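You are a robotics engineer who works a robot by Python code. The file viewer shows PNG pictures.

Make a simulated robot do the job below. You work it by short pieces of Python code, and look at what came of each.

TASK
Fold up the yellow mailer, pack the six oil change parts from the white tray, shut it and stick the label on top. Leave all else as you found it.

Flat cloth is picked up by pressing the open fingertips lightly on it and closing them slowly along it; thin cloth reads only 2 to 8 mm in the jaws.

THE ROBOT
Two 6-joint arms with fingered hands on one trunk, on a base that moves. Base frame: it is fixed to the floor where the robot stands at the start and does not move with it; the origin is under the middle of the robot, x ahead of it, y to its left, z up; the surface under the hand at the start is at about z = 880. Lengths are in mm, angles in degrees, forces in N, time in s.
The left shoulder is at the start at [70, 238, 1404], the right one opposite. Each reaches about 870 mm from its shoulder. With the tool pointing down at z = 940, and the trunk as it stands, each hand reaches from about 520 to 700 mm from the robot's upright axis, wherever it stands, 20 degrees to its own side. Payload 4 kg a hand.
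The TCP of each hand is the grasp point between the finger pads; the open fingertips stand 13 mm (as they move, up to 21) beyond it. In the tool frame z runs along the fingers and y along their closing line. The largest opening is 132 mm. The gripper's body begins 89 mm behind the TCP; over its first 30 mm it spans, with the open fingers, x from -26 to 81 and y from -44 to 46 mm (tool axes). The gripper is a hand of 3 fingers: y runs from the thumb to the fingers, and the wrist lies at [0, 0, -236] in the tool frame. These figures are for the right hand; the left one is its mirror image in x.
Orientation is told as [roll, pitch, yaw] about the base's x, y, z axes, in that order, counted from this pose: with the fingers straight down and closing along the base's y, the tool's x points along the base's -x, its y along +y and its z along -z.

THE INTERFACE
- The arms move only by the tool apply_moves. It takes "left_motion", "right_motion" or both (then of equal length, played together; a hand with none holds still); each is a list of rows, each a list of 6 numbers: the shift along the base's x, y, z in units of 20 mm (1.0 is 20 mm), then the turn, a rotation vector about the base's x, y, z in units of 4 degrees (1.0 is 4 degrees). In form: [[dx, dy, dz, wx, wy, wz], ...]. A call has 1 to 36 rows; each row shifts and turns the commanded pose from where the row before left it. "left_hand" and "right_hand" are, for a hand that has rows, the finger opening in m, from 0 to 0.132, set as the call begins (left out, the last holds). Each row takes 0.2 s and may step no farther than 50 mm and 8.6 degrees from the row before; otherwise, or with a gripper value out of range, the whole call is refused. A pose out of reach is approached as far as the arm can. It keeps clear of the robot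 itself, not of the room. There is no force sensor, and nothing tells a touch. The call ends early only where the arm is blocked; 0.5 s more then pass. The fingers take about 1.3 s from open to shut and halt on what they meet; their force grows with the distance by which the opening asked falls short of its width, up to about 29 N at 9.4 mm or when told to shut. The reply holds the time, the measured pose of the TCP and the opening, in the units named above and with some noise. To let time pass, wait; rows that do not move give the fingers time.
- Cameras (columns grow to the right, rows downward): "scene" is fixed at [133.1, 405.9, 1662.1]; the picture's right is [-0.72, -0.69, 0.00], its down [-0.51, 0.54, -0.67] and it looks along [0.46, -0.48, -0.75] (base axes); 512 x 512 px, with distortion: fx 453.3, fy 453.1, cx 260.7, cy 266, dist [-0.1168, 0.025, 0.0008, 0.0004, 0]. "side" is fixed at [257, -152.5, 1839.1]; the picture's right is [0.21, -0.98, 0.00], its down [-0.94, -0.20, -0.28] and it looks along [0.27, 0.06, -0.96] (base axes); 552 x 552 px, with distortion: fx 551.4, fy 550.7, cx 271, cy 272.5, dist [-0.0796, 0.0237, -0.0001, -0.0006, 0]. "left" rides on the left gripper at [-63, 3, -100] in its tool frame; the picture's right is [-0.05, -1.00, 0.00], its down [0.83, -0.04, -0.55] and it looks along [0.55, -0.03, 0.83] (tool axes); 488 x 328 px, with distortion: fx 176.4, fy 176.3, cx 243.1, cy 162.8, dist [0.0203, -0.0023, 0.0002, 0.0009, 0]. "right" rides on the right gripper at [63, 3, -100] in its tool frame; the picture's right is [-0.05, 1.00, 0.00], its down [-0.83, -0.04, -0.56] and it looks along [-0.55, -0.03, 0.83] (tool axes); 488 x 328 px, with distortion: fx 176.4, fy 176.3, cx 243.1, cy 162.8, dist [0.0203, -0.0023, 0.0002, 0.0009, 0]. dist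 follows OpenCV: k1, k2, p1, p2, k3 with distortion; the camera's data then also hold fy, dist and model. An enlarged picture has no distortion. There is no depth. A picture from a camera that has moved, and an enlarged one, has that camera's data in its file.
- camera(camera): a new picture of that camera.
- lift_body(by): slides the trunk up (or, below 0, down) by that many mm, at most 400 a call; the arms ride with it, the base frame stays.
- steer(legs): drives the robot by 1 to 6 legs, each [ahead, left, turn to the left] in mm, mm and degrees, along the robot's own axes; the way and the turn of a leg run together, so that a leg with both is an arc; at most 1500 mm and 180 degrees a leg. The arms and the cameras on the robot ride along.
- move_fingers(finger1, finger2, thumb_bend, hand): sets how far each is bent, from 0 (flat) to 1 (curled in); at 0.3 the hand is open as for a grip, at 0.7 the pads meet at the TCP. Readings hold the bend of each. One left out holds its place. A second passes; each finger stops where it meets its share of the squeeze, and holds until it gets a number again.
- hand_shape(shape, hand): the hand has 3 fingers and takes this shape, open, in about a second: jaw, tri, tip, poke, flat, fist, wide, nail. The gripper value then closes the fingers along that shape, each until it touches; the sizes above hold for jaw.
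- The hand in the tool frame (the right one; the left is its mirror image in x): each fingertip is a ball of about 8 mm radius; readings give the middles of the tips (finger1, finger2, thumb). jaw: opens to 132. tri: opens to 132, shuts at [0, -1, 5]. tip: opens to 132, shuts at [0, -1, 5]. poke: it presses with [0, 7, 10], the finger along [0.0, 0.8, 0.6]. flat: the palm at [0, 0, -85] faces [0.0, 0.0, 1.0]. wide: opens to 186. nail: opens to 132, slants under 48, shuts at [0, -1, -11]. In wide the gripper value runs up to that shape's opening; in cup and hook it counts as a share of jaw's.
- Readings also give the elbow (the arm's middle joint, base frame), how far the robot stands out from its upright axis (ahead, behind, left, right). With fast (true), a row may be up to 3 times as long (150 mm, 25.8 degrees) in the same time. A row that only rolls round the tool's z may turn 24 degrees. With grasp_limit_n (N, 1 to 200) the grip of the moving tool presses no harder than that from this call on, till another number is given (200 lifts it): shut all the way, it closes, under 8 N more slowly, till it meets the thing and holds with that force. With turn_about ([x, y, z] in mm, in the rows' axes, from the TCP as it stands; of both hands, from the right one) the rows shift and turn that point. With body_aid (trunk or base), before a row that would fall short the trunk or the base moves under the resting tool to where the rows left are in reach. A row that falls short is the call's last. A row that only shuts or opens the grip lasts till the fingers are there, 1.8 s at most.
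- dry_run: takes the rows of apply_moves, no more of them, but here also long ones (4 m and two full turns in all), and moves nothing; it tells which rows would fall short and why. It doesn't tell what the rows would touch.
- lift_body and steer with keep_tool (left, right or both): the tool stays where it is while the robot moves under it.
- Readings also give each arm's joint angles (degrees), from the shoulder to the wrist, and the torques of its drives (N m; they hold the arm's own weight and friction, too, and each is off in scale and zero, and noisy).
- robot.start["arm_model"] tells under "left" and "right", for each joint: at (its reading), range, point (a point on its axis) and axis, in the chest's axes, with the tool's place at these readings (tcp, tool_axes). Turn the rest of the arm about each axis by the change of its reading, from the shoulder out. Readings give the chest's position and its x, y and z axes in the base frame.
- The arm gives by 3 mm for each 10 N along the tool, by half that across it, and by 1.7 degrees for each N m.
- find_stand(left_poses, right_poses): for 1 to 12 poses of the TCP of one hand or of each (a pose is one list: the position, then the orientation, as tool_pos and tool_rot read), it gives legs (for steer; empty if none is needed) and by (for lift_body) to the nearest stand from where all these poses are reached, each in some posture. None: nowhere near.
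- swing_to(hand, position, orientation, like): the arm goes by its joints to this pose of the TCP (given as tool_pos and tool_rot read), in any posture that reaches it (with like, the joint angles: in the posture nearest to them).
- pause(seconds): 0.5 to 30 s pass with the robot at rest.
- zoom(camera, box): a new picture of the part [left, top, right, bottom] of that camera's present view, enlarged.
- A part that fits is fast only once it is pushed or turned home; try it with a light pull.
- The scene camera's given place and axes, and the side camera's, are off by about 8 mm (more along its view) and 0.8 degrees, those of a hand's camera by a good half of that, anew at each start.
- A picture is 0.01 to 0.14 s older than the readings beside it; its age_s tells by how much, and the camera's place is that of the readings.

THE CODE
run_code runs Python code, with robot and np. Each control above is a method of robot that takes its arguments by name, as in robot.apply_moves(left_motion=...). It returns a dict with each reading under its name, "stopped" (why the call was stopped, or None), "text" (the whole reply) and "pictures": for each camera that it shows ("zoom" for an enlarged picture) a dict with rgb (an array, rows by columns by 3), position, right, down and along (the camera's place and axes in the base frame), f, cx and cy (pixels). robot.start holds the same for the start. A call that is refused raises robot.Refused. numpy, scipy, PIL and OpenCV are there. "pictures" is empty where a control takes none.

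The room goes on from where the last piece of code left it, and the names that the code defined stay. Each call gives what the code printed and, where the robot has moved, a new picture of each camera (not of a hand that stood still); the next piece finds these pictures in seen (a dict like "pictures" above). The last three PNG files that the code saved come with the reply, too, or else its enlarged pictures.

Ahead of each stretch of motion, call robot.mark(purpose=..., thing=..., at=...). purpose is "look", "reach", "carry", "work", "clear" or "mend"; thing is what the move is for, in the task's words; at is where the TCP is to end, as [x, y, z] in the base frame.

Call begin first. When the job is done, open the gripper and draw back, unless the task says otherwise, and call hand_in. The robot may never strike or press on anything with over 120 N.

Request:
begin()

```text
The code runs in /workdir/runs/start0.
time_s: 0.0
left_tool_pos: [656.0, 235.9, 1016.6]
left_tool_rot: [0.1, 0.0, 0.0]
left_width: 131.8
left_shape: jaw
left_bend: [0.3, 0.3, 0.3]
left_fingertips: [[-12.1, 74.1, 4.4], [11.6, 74.4, 5.2], [0.4, -75.8, 5.0]]
left_joint angles: [50.9, 0.0, 0.0, 50.0, -0.1, -100.8, 89.9]
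left_joint torques: [13.32, 2.11, -0.17, 5.16, 0.3, -0.16, 0.06]
left_elbow: [338.6, 235.2, 1226.2]
right_tool_pos: [386.2, -345.8, 1065.0]
right_tool_rot: [0.1, 0.1, 0.0]
right_width: 131.9
right_shape: jaw
right_bend: [0.3, 0.3, 0.3]
right_fingertips: [[11.2, 74.2, 5.3], [-11.8, 75.0, 4.9], [-0.6, -75.3, 4.6]]
right_joint angles: [-39.8, 138.5, 0.0, 125.2, 101.0, -31.1, -42.5]
right_joint torques: [12.99, 6.9, 1.21, -3.48, -0.06, 0.04, 0.18]
right_elbow: [245.1, -450.5, 1571.6]
trunk travel left (down, up): [-850.0, 90.0]
robot x, y, heading: [-1.1, -1.3, -0.2]
stands out: [744.0, 235.0, 320.0, 529.0]
chest position: [4.1, -1.6, 1404.5]
chest axes: [[1.0, 0.0, -0.0031], [0.0, 1.0, 0.0007], [0.0031, -0.0007, 1.0]]
at 0 s; pictures: scene, right, left, side
```

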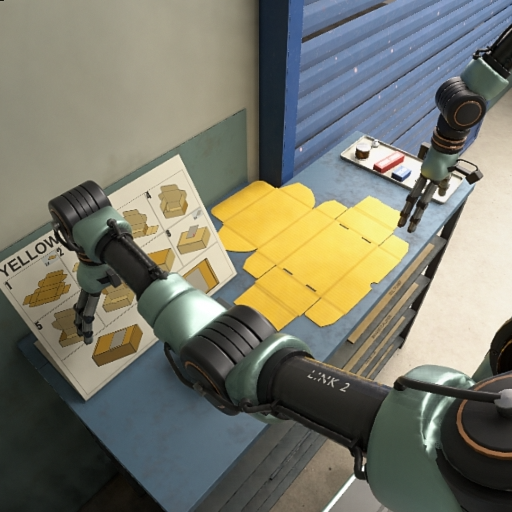

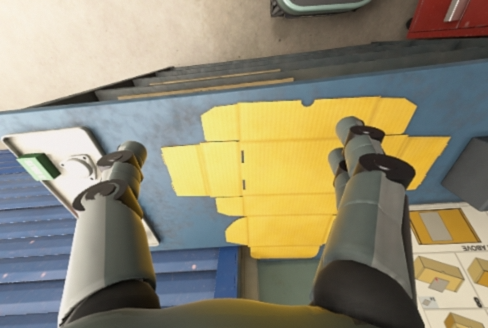

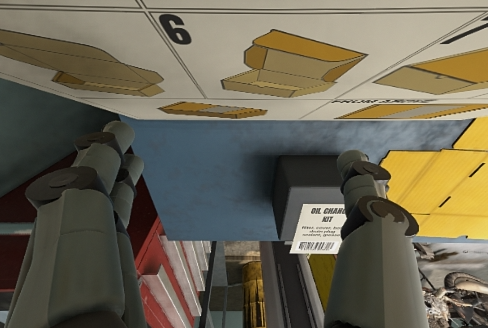

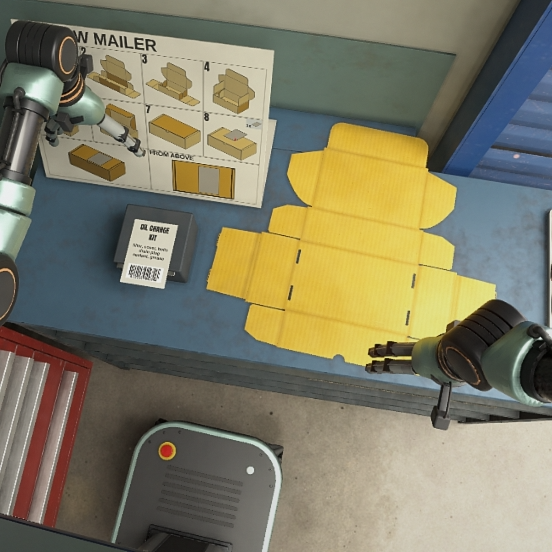

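```python
print(robot.start.keys())
print(robot.start['arm_model'])
for k,v in robot.start['pictures'].items():
    print(k,{a:b for a,b in v.items() if a!='rgb'})
r=robot.zoom(camera='side',box=[30,20,290,220])
r=robot.zoom(camera='side',box=[190,100,510,400])
r=robot.zoom(camera='scene',box=[330,120,480,230])
```

```text
dict_keys(['stopped', 'text', 'time_s', 'left_tool_pos', 'left_tool_rot', 'left_width', 'left_shape', 'left_bend', 'left_fingertips', 'left_joint angles', 'left_joint torques', 'left_elbow', 'right_tool_pos', 'right_tool_rot', 'right_width', 'right_shape', 'right_bend', 'right_fingertips', 'right_joint angles', 'right_joint torques', 'right_elbow', 'trunk travel left (down, up)', 'robot x, y, heading', 'stands out', 'chest position', 'chest axes', 'pictures', 'arm_model'])
{'left': {'at': [50.89, -0.03, 0.0, 49.99, -0.07, -100.77, 89.93], 'range': [[-66.0, 170.0], [-23.0, 147.0], [0.0, 0.0], [2.0, 144.0], [-164.0, 164.0], [-115.0, 115.0], [-172.0, 172.0]], 'point': [[65.7, 168.8, 0.5], [65.7, 238.6, 0.5], [140.5, 238.5, -59.9], [333.8, 238.3, -177.7], [438.6, 238.2, -187.7], [649.2, 238.2, -146.5], [649.4, 238.2, -201.5]], 'axis': [[0.0, -1.0, 0.0007], [0.6284, 0.0005, 0.7779], [0.0, 0.0, 0.0], [-0.0004, -1.0, 0.001], [-0.9814, 0.0002, -0.1918], [-0.0002, -1.0, -0.0002], [-0.005, -0.0002, 1.0]], 'slides': [False, False, False, False, False, False, False], 'tcp': [650.4, 238.2, -382.9], 'tool_axes': [[-1.0, 0.0014, -0.005], [0.0014, 1.0, 0.0002], [0.005, 0.0002, -1.0]]}, 'right': {'at': [-39.83, 138.5, 0.0, 125.25, 101.03, -31.13, -42.46], 'range': [[-66.0, 170.0], [-23.0, 147.0], [0.0, 0.0], [2.0, 144.0], [-164.0, 164.0], [-115.0, 115.0], [-172.0, 172.0]], 'point': [[65.7, -167.0, 0.8], [65.7, -236.8, 0.8], [111.6, -300.4, 56.3], [241.9, -449.0, 166.7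], [302.5, -426.7, 83.5], [378.2, -344.8, -99.7], [378.5, -344.8, -154.7]], 'axis': [[0.0, -1.0, 0.0007], [-0.77, 0.0004, 0.6381], [0.0, 0.0, 0.0], [0.4228, 0.7493, 0.5097], [0.353, 0.3818, -0.8541], [0.7383, -0.6744, 0.0037], [0.005, 0.0001, -1.0]], 'slides': [False, False, False, False, False, False, False], 'tcp': [379.4, -344.8, -336.0], 'tool_axes': [[-1.0, -0.0008, -0.005], [-0.0008, 1.0, 0.0001], [0.005, 0.0001, -1.0]]}}
scene {'position': array([ 133.1,  405.9, 1662.1]), 'right': array([-0.723 , -0.6908,  0.    ]), 'down': array([-0.5147,  0.5387, -0.6669]), 'along': array([ 0.4608, -0.4822, -0.7451]), 'f': 453.3, 'cx': 260.7, 'cy': 266.0, 'fy': 453.1, 'dist': array([-0.1168,  0.025 ,  0.0008,  0.0004,  0.    ]), 'model': 'radial', 'age_s': 0.077}
right {'position': array([ 322.7, -343.8, 1163.6]), 'right': array([5.040e-02, 9.987e-01, 5.000e-04]), 'down': array([ 0.8319, -0.0423,  0.5534]), 'along': array([ 0.5526, -0.0274, -0.833 ]), 'f': 176.4, 'cx': 243.1, 'cy': 162.8, 'fy': 176.3, 'dist': array([ 0.0203, -0.0023,  0.0002,  0.0009,  0.    ]), 'model': 'radial', 'age_s': 0.046}
left {'position': array([ 719. ,  240. , 1117.5]), 'right': array([ 0.0491, -0.9988, -0.0016]), 'down': array([-0.8305, -0.0418,  0.5555]), 'along': array([-0.5548, -0.0259, -0.8315]), 'f': 176.4, 'cx': 243.1, 'cy': 162.8, 'fy': 176.3, 'dist': array([ 0.0203, -0.0023,  0.0002,  0.0009,  0.    ]), 'model': 'radial', 'age_s': 0.017}
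side {'position': array([ 257. , -152.5, 1839.1]), 'right': array([ 0.2133, -0.977 ,  0.    ]), 'down': array([-0.939 , -0.205 , -0.2762]), 'along': array([ 0.2698,  0.0589, -0.9611]), 'f': 551.4, 'cx': 271.0, 'cy': 272.5, 'fy': 550.7, 'dist': array([-0.0796,  0.0237, -0.0001, -0.0006,  0.    ]), 'model': 'radial', 'age_s': 0.101}
at 0 s; pictures: 002_zoom.png, 003_zoom.png, 004_zoom.png
```

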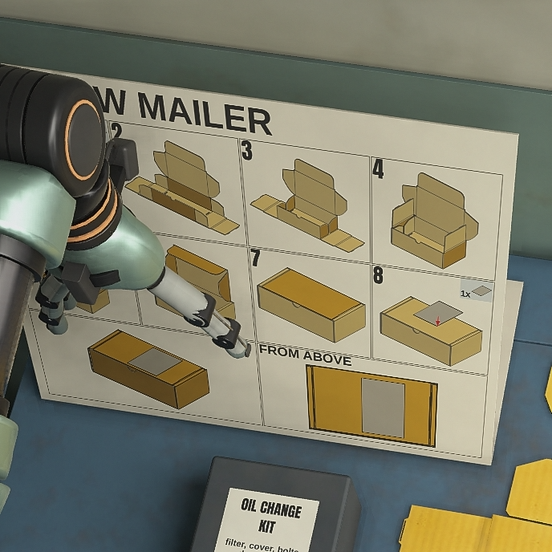

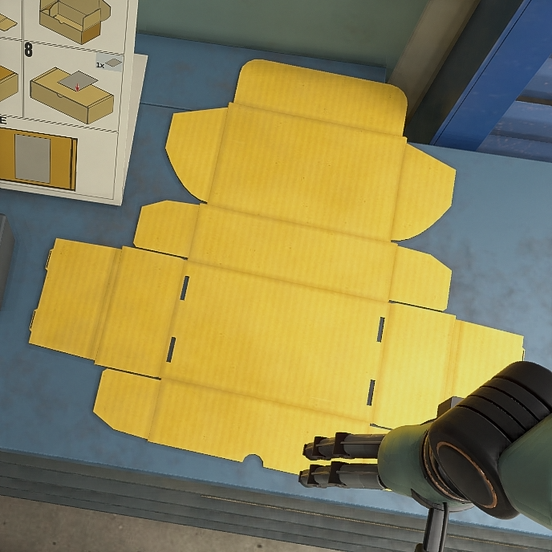

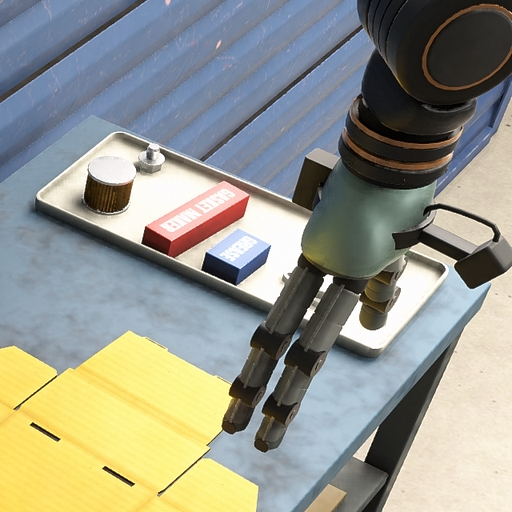

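```python
r=robot.zoom(camera='side',box=[80,45,180,145])
r=robot.zoom(camera='side',box=[170,55,275,160])
r=robot.zoom(camera='scene',box=[0,230,150,380])
```

```text
at 0 s; pictures: 005_zoom.png, 006_zoom.png, 007_zoom.png
```

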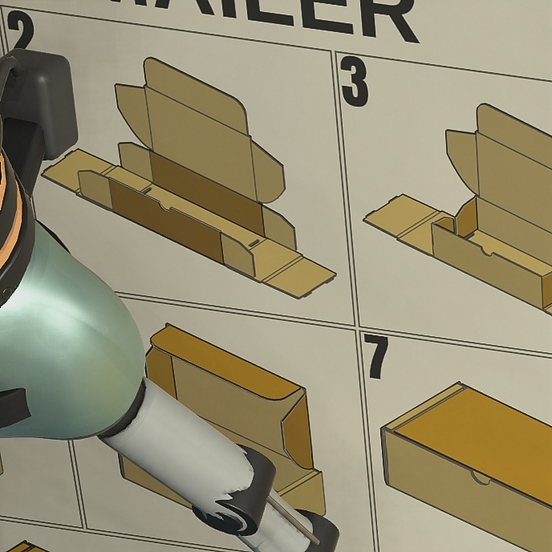

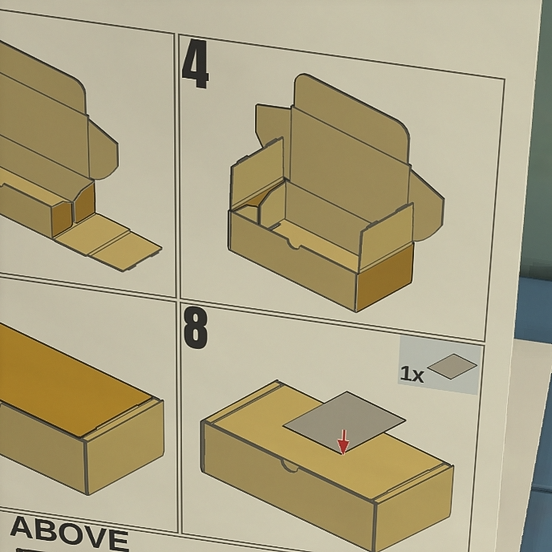

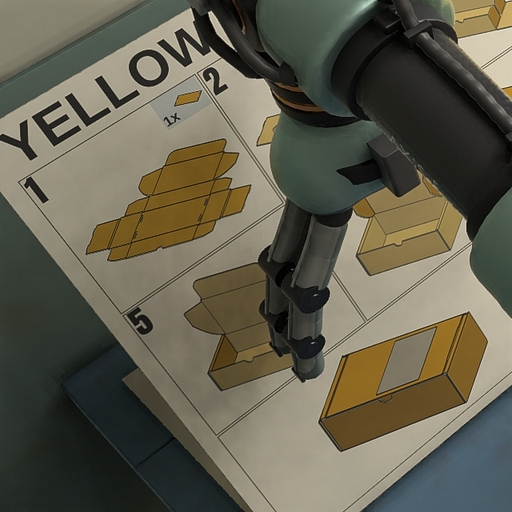

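```python
r=robot.zoom(camera='scene',box=[110,160,240,290])
r=robot.zoom(camera='side',box=[100,190,210,300])
r=robot.zoom(camera='right',box=[0,110,170,260])
```

```text
at 0 s; pictures: 008_zoom.png, 009_zoom.png, 010_zoom.png
```

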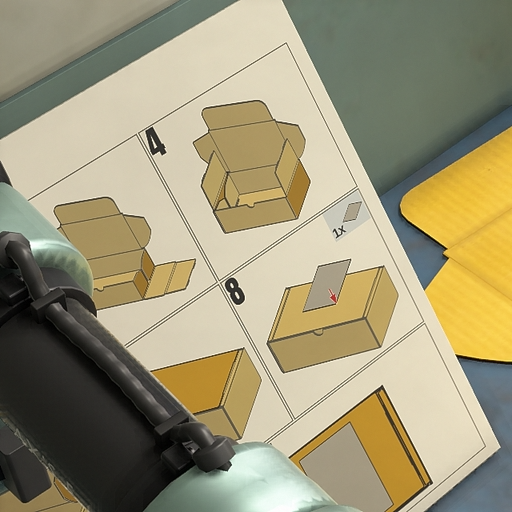

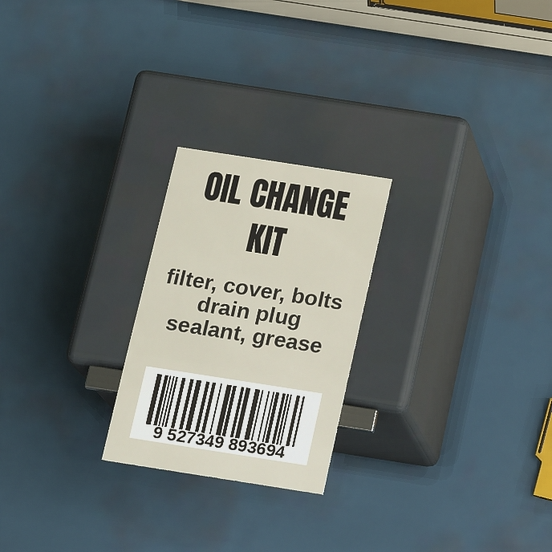

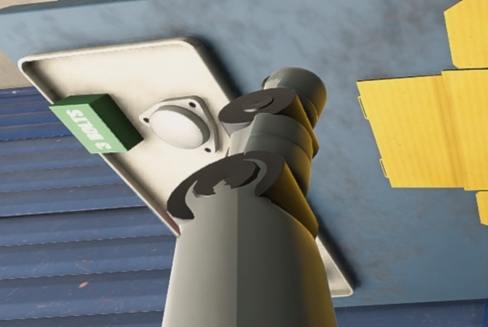

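```python
import cv2, numpy as np
from PIL import Image
from scipy.spatial.transform import Rotation as Rot
np.set_printoptions(precision=1,suppress=True,linewidth=160)
def KD(p):
    K=np.array([[p['f'],0,p['cx']],[0,p.get('fy',p['f']),p['cy']],[0,0,1.]])
    D=np.array(p['dist'],float) if 'dist' in p and p['dist'] is not None else np.zeros(5)
    return K,D
def RC(p): return np.array([p['right'],p['down'],p['along']],float)
def proj(p,P):
    P=np.atleast_2d(np.array(P,float)); K,D=KD(p)
    Q=(P-p['position'])@RC(p).T
    x=Q[:,0]/Q[:,2]; y=Q[:,1]/Q[:,2]; r2=x*x+y*y
    k1,k2,p1,p2,k3=D
    s=1+k1*r2+k2*r2*r2+k3*r2**3
    xd=x*s+2*p1*x*y+p2*(r2+2*x*x); yd=y*s+p1*(r2+2*y*y)+2*p2*x*y
    uv=np.stack([K[0,0]*xd+K[0,2],K[1,1]*yd+K[1,2]],1)
    uv[Q[:,2]<=0]=-1e4
    return uv
def ray(p,uv):
    K,D=KD(p)
    n=cv2.undistortPointsIter(np.array(uv,float).reshape(-1,1,2),K,D,None,None,(cv2.TERM_CRITERIA_COUNT|cv2.TERM_CRITERIA_EPS,50,1e-9)).reshape(-1,2)
    d=np.c_[n,np.ones(len(n))]@RC(p)
    return d/np.linalg.norm(d,axis=1,keepdims=True)
def onz(p,uv,z):
    d=ray(p,uv); t=(z-p['position'][2])/d[:,2]
    return p['position']+d*t[:,None]
def tri(obs):
    A=np.zeros((3,3));b=np.zeros(3)
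    for p,uv in obs:
        d=ray(p,[uv])[0]; M=np.eye(3)-np.outer(d,d); A+=M; b+=M@p['position']
    X=np.linalg.solve(A,b)
    res=[np.linalg.norm(np.cross(X-p['position'],ray(p,[uv])[0])) for p,uv in obs]
    return X,np.array(res)
def topview(p,x0,x1,y0,y1,z,s=2,grid=50):
    H=int((x1-x0)*s);W=int((y1-y0)*s)
    xs=x1-np.arange(H)/s; ys=y1-np.arange(W)/s
    X,Y=np.meshgrid(xs,ys,indexing='ij')
    uv=proj(p,np.c_[X.ravel(),Y.ravel(),np.full(X.size,z)]).reshape(H,W,2).astype(np.float32)
    im=cv2.remap(np.ascontiguousarray(p['rgb']),uv[...,0],uv[...,1],cv2.INTER_CUBIC)
    if grid:
        for x in range(int(np.ceil(x0/grid))*grid,int(x1)+1,grid):
            r=int((x1-x)*s); cv2.line(im,(0,r),(12,r),(255,0,0),1); cv2.putText(im,str(x),(14,r+4),0,0.4,(255,0,0),1)
            for y in range(int(np.ceil(y0/grid))*grid,int(y1)+1,grid):
                c=int((y1-y)*s); cv2.drawMarker(im,(c,r),(255,0,0),cv2.MARKER_CROSS,7,1)
        for y in range(int(np.ceil(y0/grid))*grid,int(y1)+1,grid):
            c=int((y1-y)*s); cv2.putText(im,str(y),(c-14,12),0,0.4,(255,0,0),1)
    return im
def save(im,n): Image.fromarray(im).save(n)
S0=robot.start['pictures']
zs=robot.zoom(camera='side',box=[190,100,510,400])['pictures']['zoom']
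print({a:b for a,b in zs.items() if a!='rgb'})
zc=robot.zoom(camera='scene',box=[200,150,420,350])['pictures']['zoom']
save(topview(zs,330,830,-500,60,882,1.8),'t_side.png')
save(topview(zc,330,830,-500,60,882,1.8),'t_scene.png')
save(topview(S0['right'],330,830,-500,60,882,1.8),'t_right.png')
```

```text
{'position': array([ 257. , -152.5, 1839.1]), 'right': array([ 0.2, -1. ,  0. ]), 'down': array([-0.9, -0.2, -0.3]), 'along': array([ 0.3,  0.1, -1. ]), 'f': 933.1, 'cx': 138.2, 'cy': 315.1, 'age_s': 0.101}
at 0 s; pictures: t_side.png, t_scene.png, t_right.png
```

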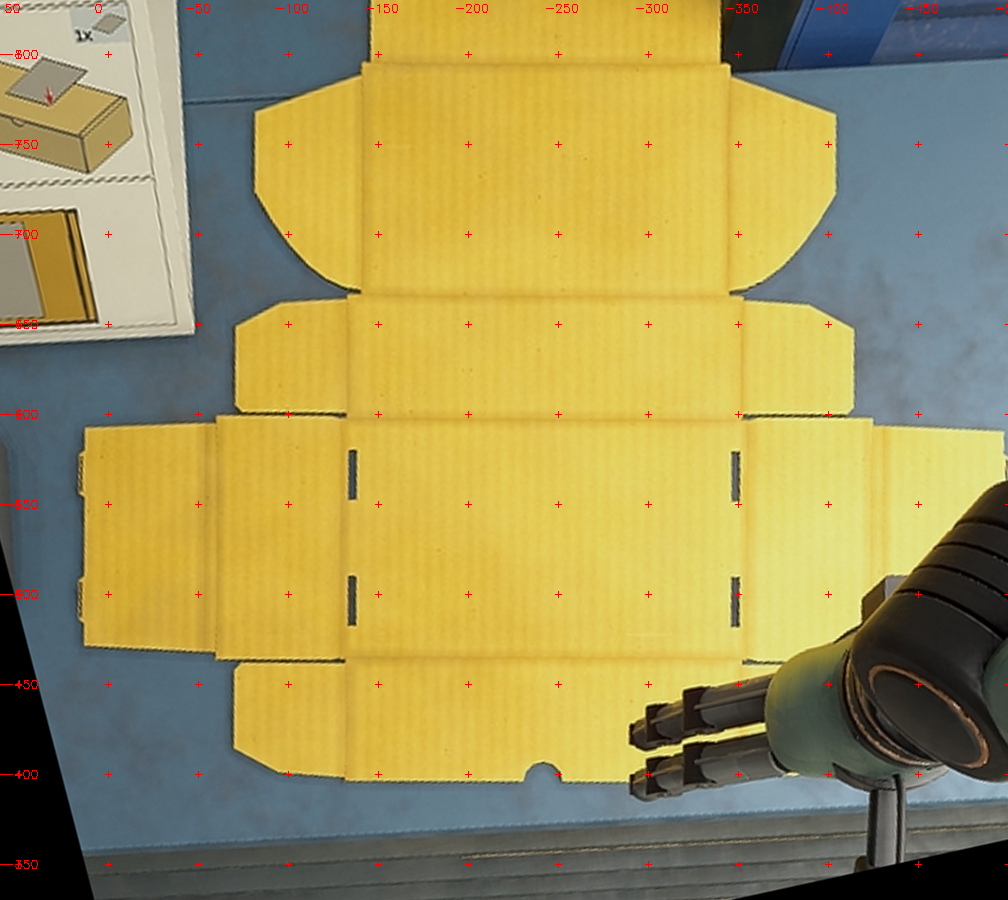

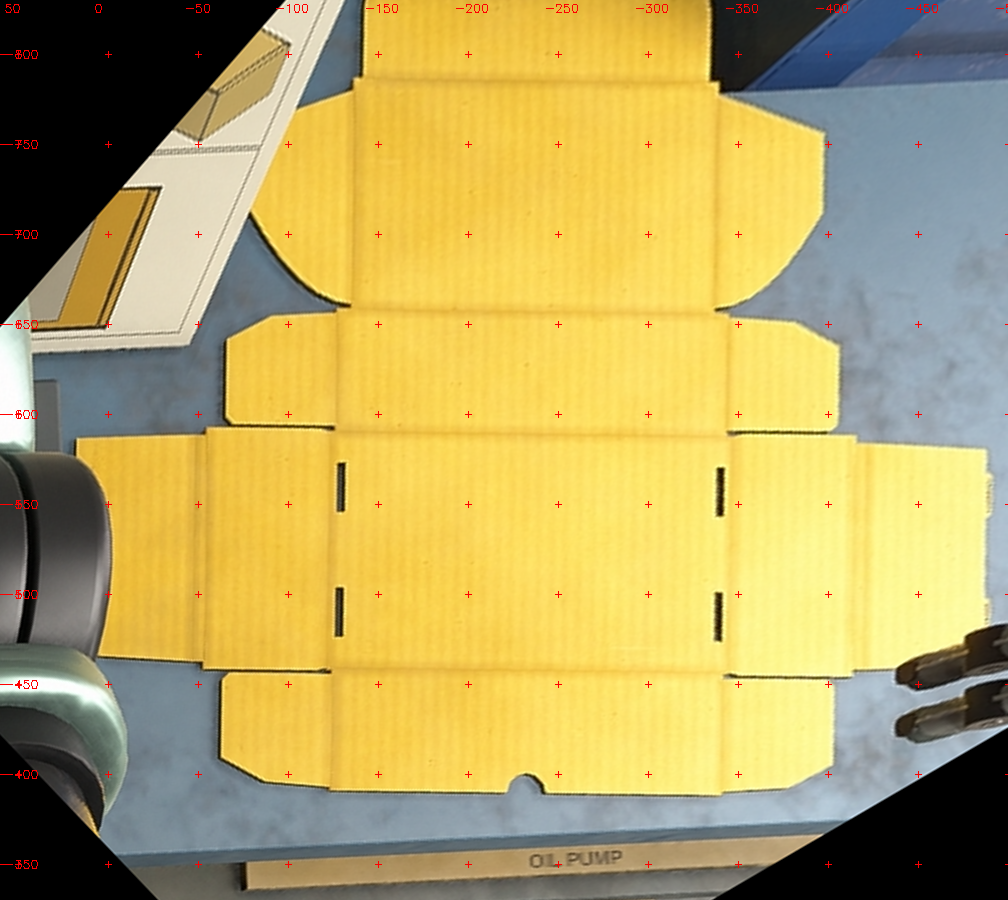

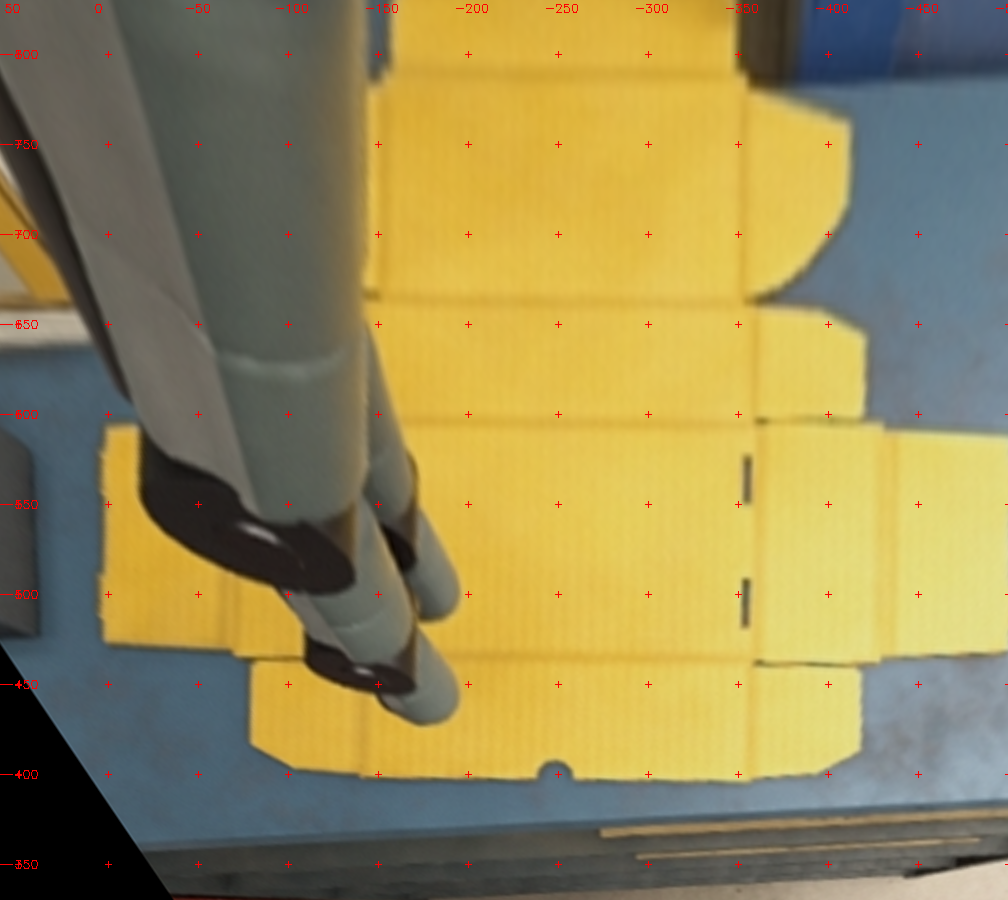

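```python
r=robot.zoom(camera='scene',box=[225,255,310,340])
r=robot.zoom(camera='scene',box=[200,175,285,260])
r=robot.zoom(camera='scene',box=[350,165,435,250])
```

```text
at 0 s; pictures: 013_zoom.png, 014_zoom.png, 015_zoom.png
```

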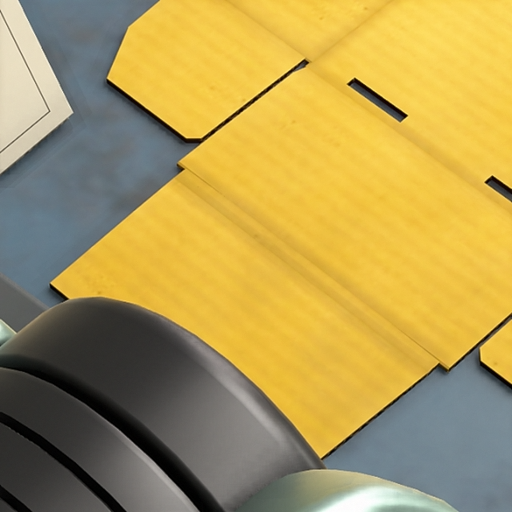

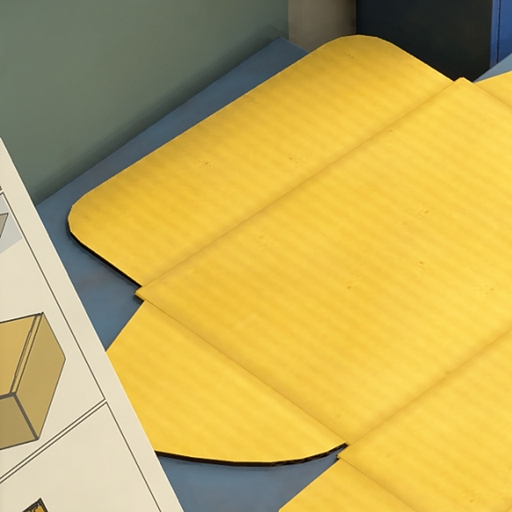

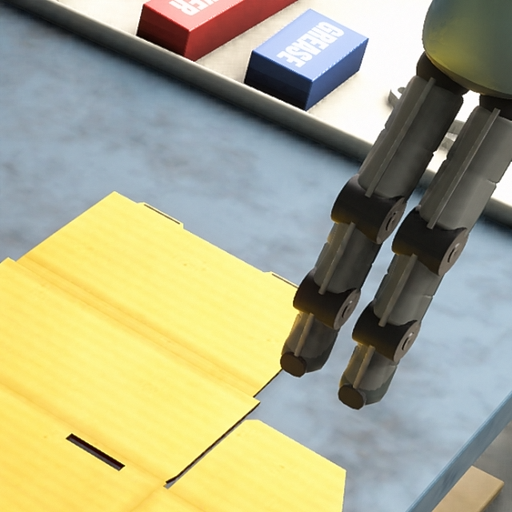

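```python
r=robot.zoom(camera='side',box=[355,310,445,400])
r=robot.zoom(camera='left',box=[350,110,488,240])
r=robot.zoom(camera='side',box=[250,90,480,230])
```

```text
at 0 s; pictures: 016_zoom.png, 017_zoom.png, 018_zoom.png
```

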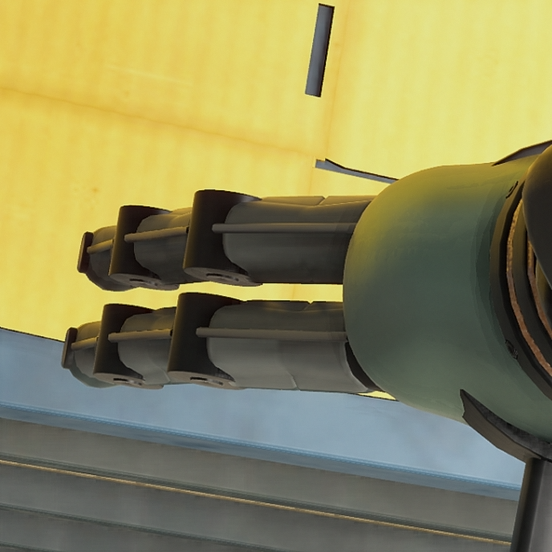

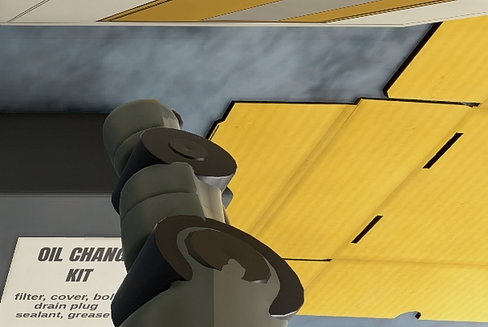

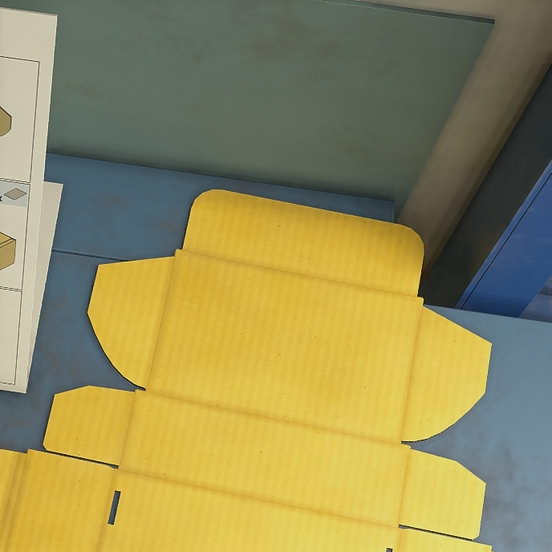

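```python
def tiles(cam,box,n):
    l,t,r,b=box; out=[]
    for i in range(n[0]):
        for j in range(n[1]):
            w=(r-l)/n[0];h=(b-t)/n[1]
            bx=[int(l+i*w-3),int(t+j*h-3),int(l+(i+1)*w+3),int(t+(j+1)*h+3)]
            out.append(robot.zoom(camera=cam,box=bx)['pictures']['zoom'])
    return out
def mosaic(ps,x0,x1,y0,y1,z,s=2):
    H=int((x1-x0)*s);W=int((y1-y0)*s)
    xs=x1-np.arange(H)/s; ys=y1-np.arange(W)/s
    X,Y=np.meshgrid(xs,ys,indexing='ij'); P=np.c_[X.ravel(),Y.ravel(),np.full(X.size,z)]
    im=np.zeros((H,W,3),np.uint8); best=np.zeros((H,W))
    for p in ps:
        uv=proj(p,P).reshape(H,W,2).astype(np.float32); h,w=p['rgb'].shape[:2]
        m=np.minimum(np.minimum(uv[...,0],w-1-uv[...,0]),np.minimum(uv[...,1],h-1-uv[...,1]))
        t=cv2.remap(np.ascontiguousarray(p['rgb']),uv[...,0],uv[...,1],cv2.INTER_LINEAR)
        k=m>best; im[k]=t[k]; best[k]=m[k]
    return im
T_side=tiles('side',[195,110,505,385],(3,3))
T_scene=tiles('scene',[200,170,420,340],(3,2))
T_right=tiles('right',[150,90,460,270],(3,2))
T_left=tiles('left',[370,115,484,245],(1,2))
M={}
for n,T in (('side',T_side),('scene',T_scene),('right',T_right),('left',T_left)):
    M[n]=mosaic(T,380,880,-520,30,883,4)
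save(M['side'][::2,::2],'m_side.png');save(M['left'][::2,::2],'m_left.png');save(M['right'][::2,::2],'m_right.png')
```

```text
at 0 s; pictures: m_side.png, m_left.png, m_right.png
```

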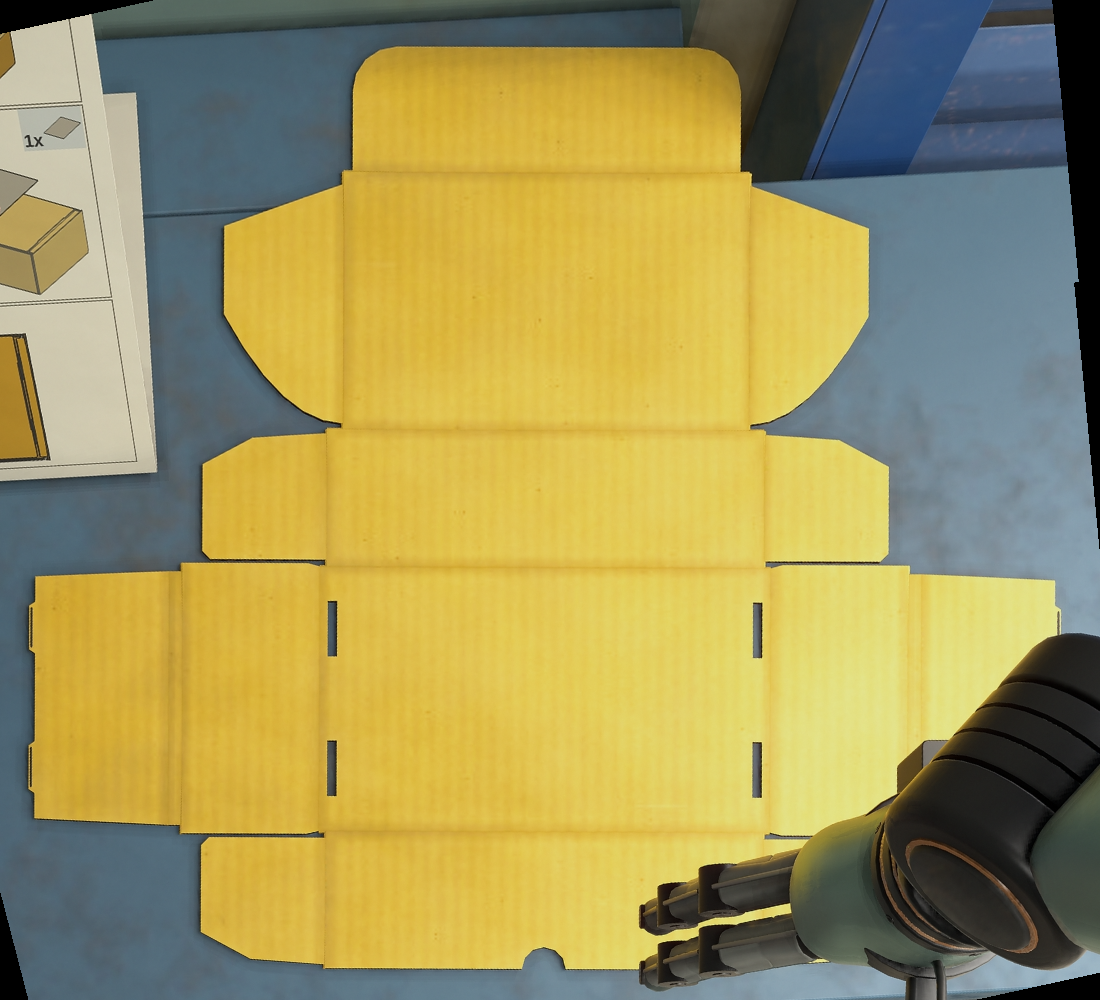

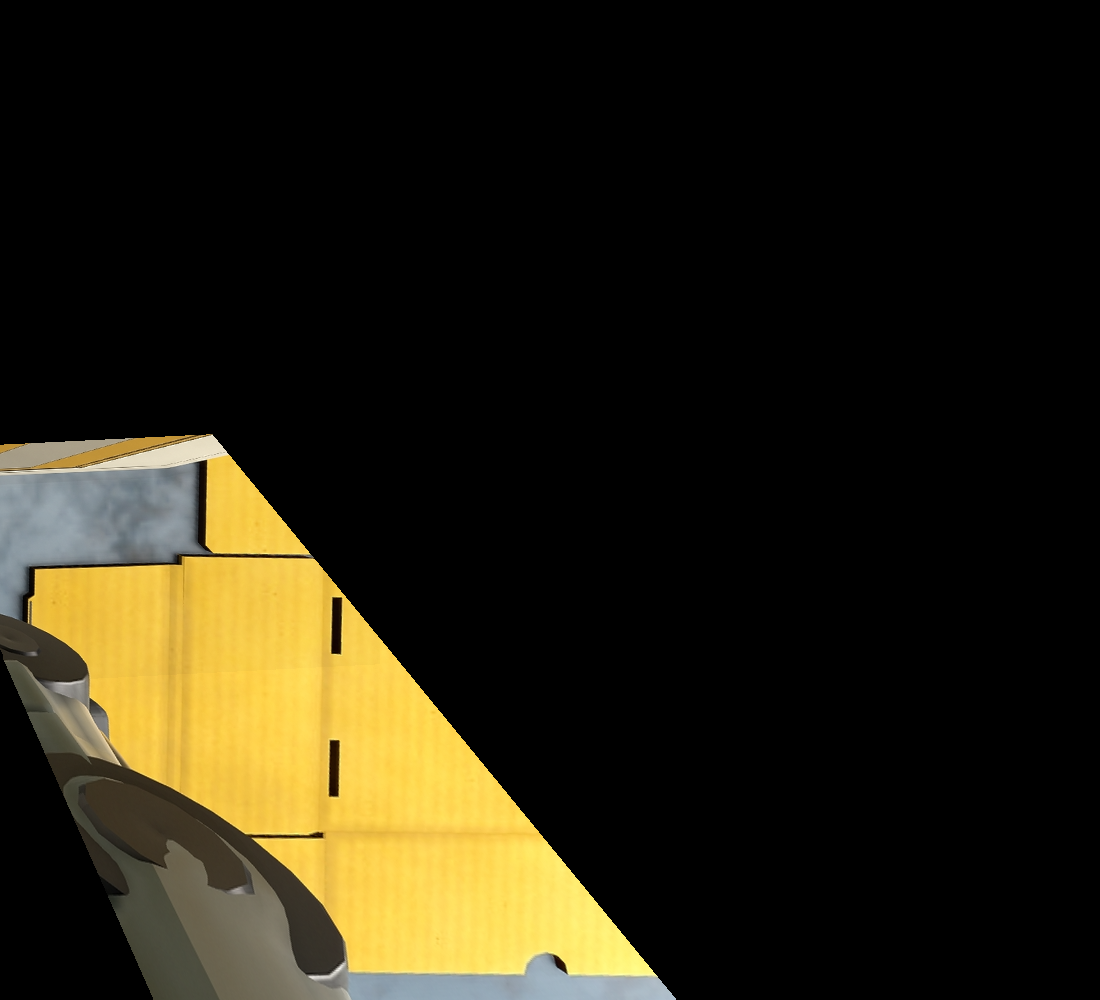

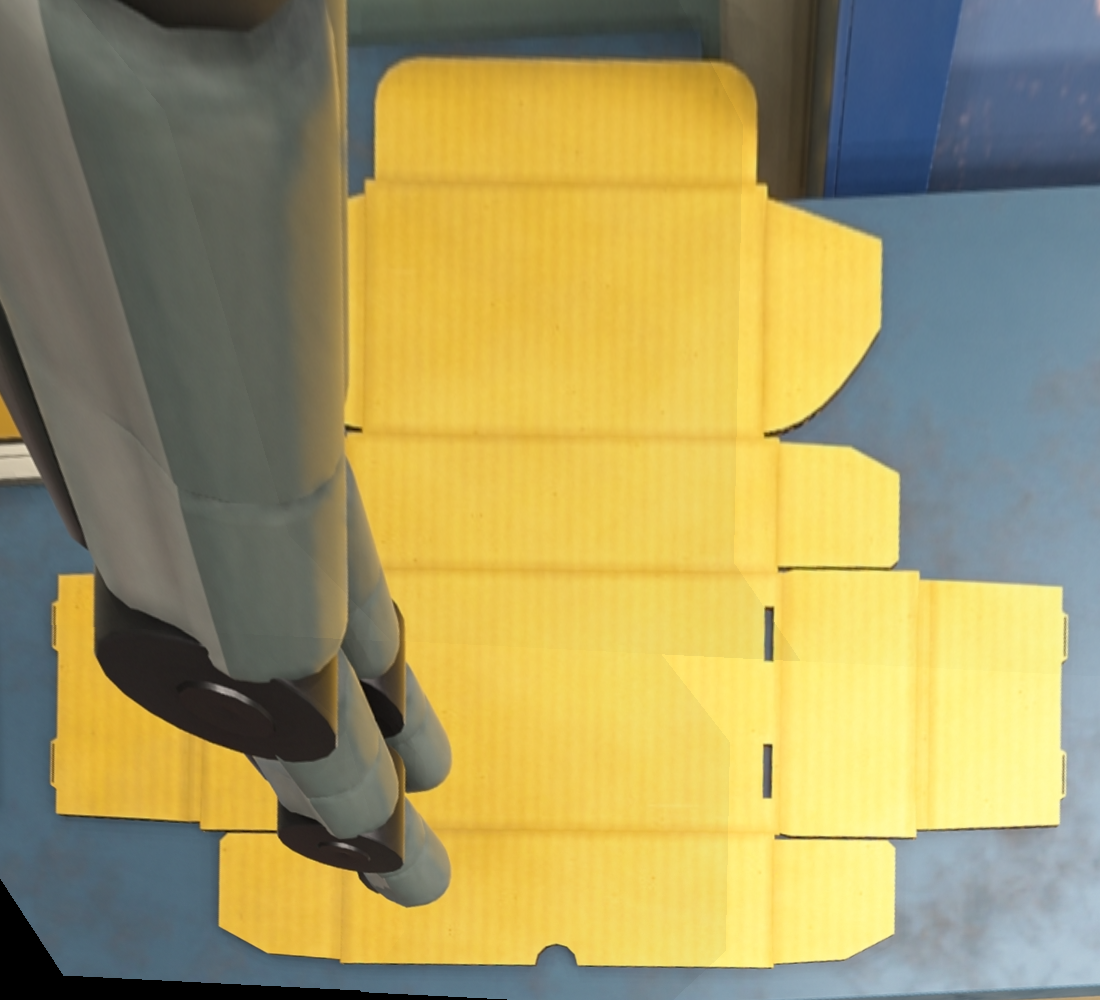

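```python
R0=np.diag([-1.,1.,-1.])
def Rtool(rpy): return Rot.from_euler('xyz',rpy,degrees=True).as_matrix()@R0
def rpy_of(R): return Rot.from_matrix(R@R0).as_euler('xyz',degrees=True)
def tips(st,h):
    R=Rtool(st[h+'_tool_rot']); return np.array(st[h+'_tool_pos'])+np.array(st[h+'_fingertips'])@R.T
st=robot.start
def zoom_at(cam,P,half,pic=None):
    pic=pic or robot.camera(camera=cam)['pictures'][cam]
    uv=proj(pic,P).mean(0); h,w=pic['rgb'].shape[:2]
    hx=half; hy=half*h/w
    u=min(max(uv[0],hx),w-hx); v=min(max(uv[1],hy),h-hy)
    return robot.zoom(camera=cam,box=[int(u-hx),int(v-hy),int(u+hx),int(v+hy)])['pictures']['zoom']
def balls(p,P,r=8,im=None,col=(255,0,0)):
    im=p['rgb'].copy() if im is None else im
    for X in np.atleast_2d(P):
        d=X-p['position']; L=np.linalg.norm(d); d=d/L
        a=np.cross(d,[0.3,0.2,1]);a/=np.linalg.norm(a);b=np.cross(d,a)
        th=np.linspace(0,2*np.pi,40)
        uv=proj(p,X+r*(np.outer(np.cos(th),a)+np.outer(np.sin(th),b)))
        cv2.polylines(im,[np.round(uv*16).astype(np.int32)],True,col,1,cv2.LINE_AA,4)
    return im
Z={}
Z['side_r']=zoom_at('side',tips(st,'right'),46,S0['side'])
Z['scene_r']=zoom_at('scene',tips(st,'right'),42,S0['scene'])
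Z['side_l']=zoom_at('side',tips(st,'left')[:2],46,S0['side'])
Z['side_lt']=zoom_at('side',tips(st,'left')[2:],46,S0['side'])
Z['scene_l']=zoom_at('scene',tips(st,'left')[:2],42,S0['scene'])
def pad(im,h,w):
    o=np.zeros((h,w,3),np.uint8); o[:im.shape[0],:im.shape[1]]=im[:h,:w]; return o
def sheet(ims,nc):
    h=max(i.shape[0] for i in ims); w=max(i.shape[1] for i in ims)
    ims=[pad(i,h,w) for i in ims]
    while len(ims)%nc: ims.append(np.zeros((h,w,3),np.uint8))
    return np.vstack([np.hstack(ims[i:i+nc]) for i in range(0,len(ims),nc)])
save(sheet([balls(Z['side_r'],tips(st,'right')),balls(Z['scene_r'],tips(st,'right'))],2),'a.png')
save(sheet([balls(Z['side_l'],tips(st,'left')),balls(Z['side_lt'],tips(st,'left')),balls(Z['scene_l'],tips(st,'left'))],3),'b.png')
ims=[]
for h in ('right','left'):
    for k,sl in (('f',slice(0,2)),('t',slice(2,3))):
        Z[h+k]=zoom_at(h,tips(st,h)[sl],50,S0[h]); ims.append(balls(Z[h+k],tips(st,h)))
save(sheet(ims,2),'c.png')
```

```text
at 0 s; pictures: a.png, b.png, c.png
```

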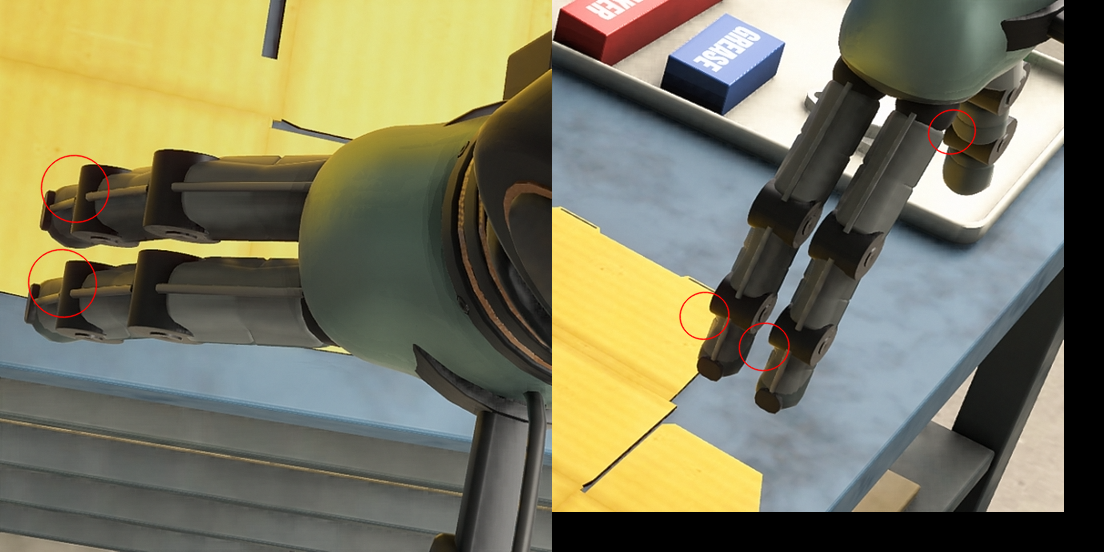

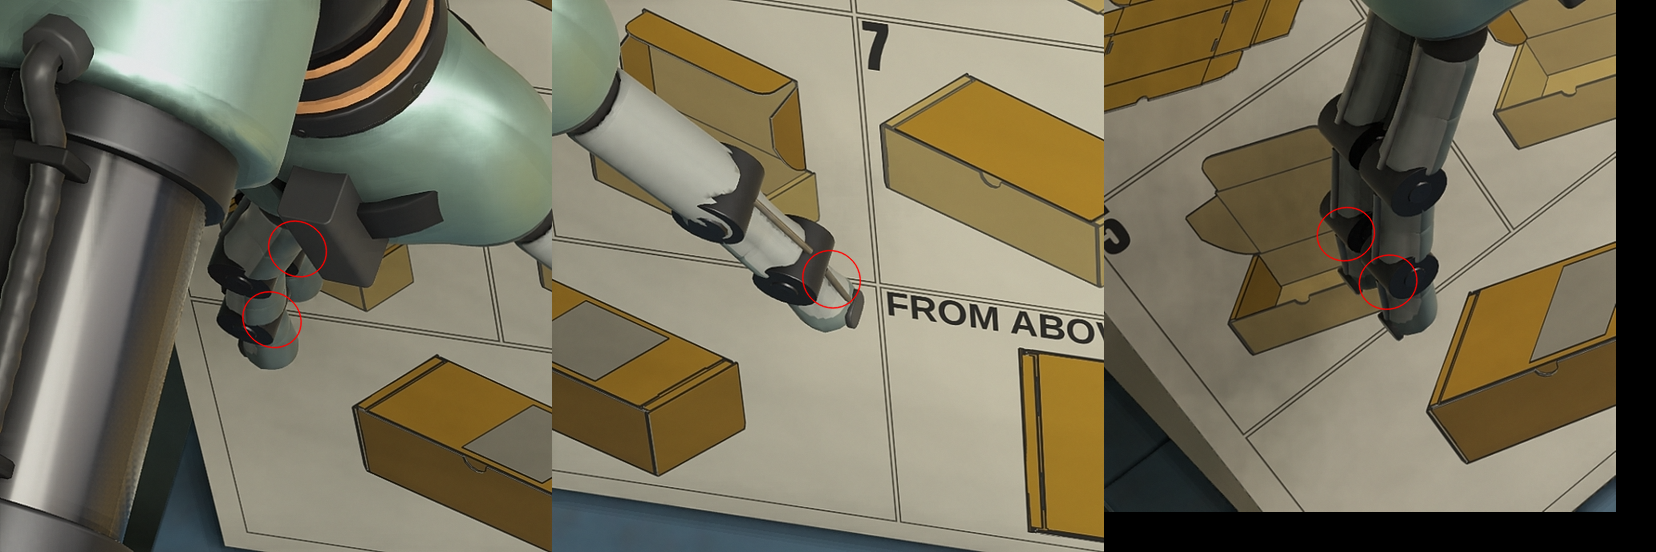

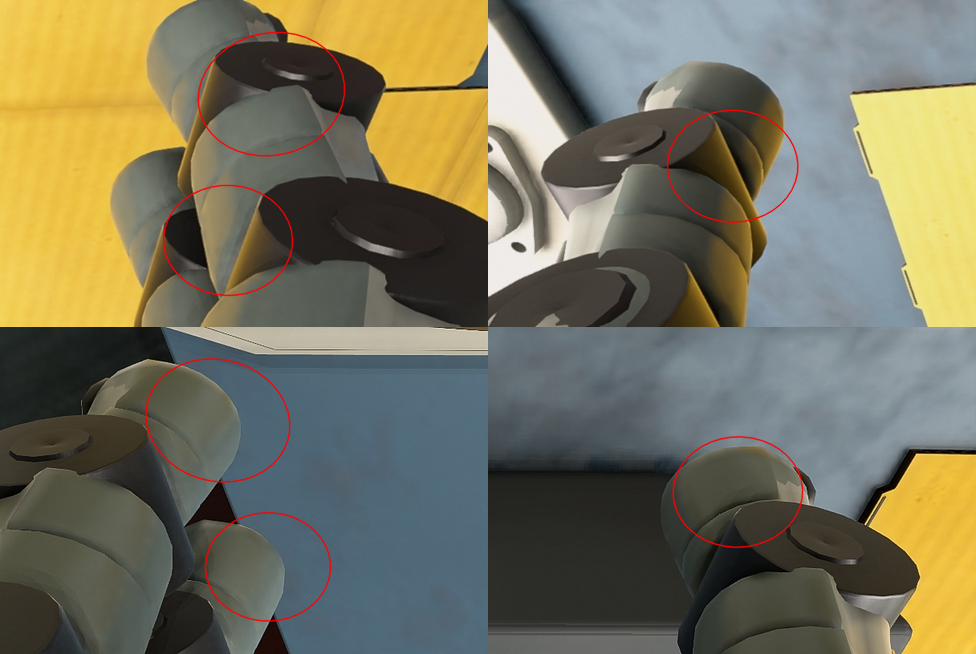

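```python
from scipy.optimize import least_squares
def yel(im):
    f=im.astype(np.float32); return np.clip(((f[...,0]+f[...,1])/2-f[...,2]-10)/60,0,1)
feat=[(332,629),(331,769),(757,630),(757,770),(36,577),(35,818),(181,564),(181,832),(202,464),(252,438),(205,556),(202,840),(201,932),(544,955),(224,226),(224,314),(343,172),(751,174),(869,229),(869,316),(889,467),(886,558),(840,441),(909,567),(1055,581),(372,55),(725,58),(340,425),(755,427)]
Y={n:cv2.GaussianBlur(yel(M[n]),(0,0),1.2) for n in M}
TT={'side':T_side,'scene':T_scene,'right':T_right,'left':T_left}
obsB=[]
for i,(c,r) in enumerate(feat):
    c*=2;r*=2; hw=44 if i>3 else 66
    t=Y['side'][r-hw:r+hw+1,c-hw:c+hw+1]
    row=[]
    for n in M:
        sr=64
        r0=max(r-hw-sr,0);c0=max(c-hw-sr,0)
        w=Y[n][r0:r+hw+sr+1,c0:c+hw+sr+1]
        m=cv2.matchTemplate(w,t,cv2.TM_CCOEFF_NORMED); _,mx,_,loc=cv2.minMaxLoc(m)
        cc=c0+loc[0]+hw; rr=r0+loc[1]+hw
        if mx>0.93:
            P=np.array([880-rr/4,30-cc/4,883]); obsB.append((i,n,P)); row.append(f'{n}:{mx:.2f} d=({(r-rr)/4:.1f},{(c-cc)/4:.1f})')
    print(i,row)
```

```text
0 ['side:1.00 d=(0.0,0.0)', 'scene:0.99 d=(-7.2,7.5)']
1 ['side:1.00 d=(0.0,0.0)', 'scene:0.99 d=(-6.8,8.2)', 'left:0.99 d=(0.0,-1.0)']
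2 ['side:1.00 d=(0.0,0.0)', 'scene:0.96 d=(-9.0,9.8)', 'right:0.96 d=(-2.0,-5.8)']
3 ['side:1.00 d=(0.0,0.0)', 'scene:0.96 d=(-8.5,10.5)', 'right:0.96 d=(-0.8,-5.2)']
4 ['side:1.00 d=(14.2,-13.0)', 'scene:0.99 d=(-6.2,5.8)', 'right:1.00 d=(0.8,-11.5)', 'left:1.00 d=(3.8,0.5)']
5 ['side:1.00 d=(0.0,0.0)', 'scene:1.00 d=(15.0,5.0)', 'right:1.00 d=(-11.5,-11.5)', 'left:1.00 d=(12.2,3.8)']
6 ['side:1.00 d=(0.0,0.0)', 'scene:1.00 d=(-7.0,6.5)', 'left:0.99 d=(3.2,-1.0)']
7 ['side:1.00 d=(0.0,0.0)', 'scene:1.00 d=(-5.8,8.0)', 'right:1.00 d=(-7.2,12.5)']
8 ['side:1.00 d=(0.0,0.0)', 'scene:1.00 d=(-7.5,6.0)', 'right:1.00 d=(-3.5,0.2)']
9 ['side:1.00 d=(0.0,0.0)', 'scene:1.00 d=(9.5,12.0)', 'right:1.00 d=(6.5,-7.0)', 'left:1.00 d=(13.2,7.5)']
10 ['side:1.00 d=(0.0,0.0)', 'scene:0.99 d=(-7.0,6.5)', 'right:1.00 d=(10.2,-6.8)', 'left:0.99 d=(3.0,-1.5)']
11 ['side:1.00 d=(0.0,0.0)', 'scene:1.00 d=(-5.8,8.0)', 'right:0.97 d=(1.8,-9.2)']
12 ['side:1.00 d=(0.0,0.0)', 'scene:1.00 d=(-5.8,8.2)', 'right:1.00 d=(-8.0,4.0)']
13 ['side:1.00 d=(0.0,0.0)', 'scene:1.00 d=(-7.0,10.5)', 'right:1.00 d=(1.5,-6.5)', 'left:0.99 d=(-2.8,-1.0)']
14 ['side:1.00 d=(13.8,9.2)']
15 ['side:1.00 d=(0.0,0.0)']
16 ['side:1.00 d=(12.5,12.5)', 'scene:1.00 d=(-8.8,5.5)', 'right:0.95 d=(-3.8,-11.5)']
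17 ['side:1.00 d=(0.0,0.0)', 'scene:1.00 d=(2.8,-5.5)', 'right:0.98 d=(-5.0,-8.5)']
18 ['side:1.00 d=(0.0,0.0)', 'scene:1.00 d=(6.5,8.0)', 'right:1.00 d=(13.8,-3.0)']
19 ['side:1.00 d=(0.0,0.0)', 'scene:1.00 d=(12.5,-4.5)', 'right:1.00 d=(-6.0,-6.2)']
20 ['side:1.00 d=(14.8,-7.8)', 'scene:1.00 d=(11.5,13.5)', 'right:1.00 d=(14.2,-9.2)']
21 ['side:1.00 d=(12.2,-13.8)', 'scene:1.00 d=(0.0,-4.5)', 'right:0.96 d=(-2.5,-5.5)']
22 ['side:1.00 d=(14.5,-1.0)', 'scene:1.00 d=(6.2,5.5)', 'right:1.00 d=(14.0,-12.5)']
23 ['side:1.00 d=(13.2,-11.0)', 'scene:1.00 d=(3.8,2.2)', 'right:1.00 d=(-2.5,-5.0)']
24 ['side:1.00 d=(14.0,6.8)', 'scene:1.00 d=(-13.0,-4.2)', 'right:1.00 d=(11.5,3.8)']
25 ['side:1.00 d=(13.8,10.2)', 'scene:1.00 d=(-9.5,5.0)', 'right:1.00 d=(13.2,-0.8)']
26 ['side:1.00 d=(0.0,0.0)', 'scene:0.98 d=(-10.2,6.5)', 'right:0.99 d=(-5.8,-8.2)']
27 ['side:1.00 d=(0.0,0.0)', 'scene:0.99 d=(-8.0,7.0)']
28 ['side:1.00 d=(0.0,0.0)', 'scene:0.99 d=(-10.0,8.8)']
at 0 s; pictures: none, as the robot has not moved
```

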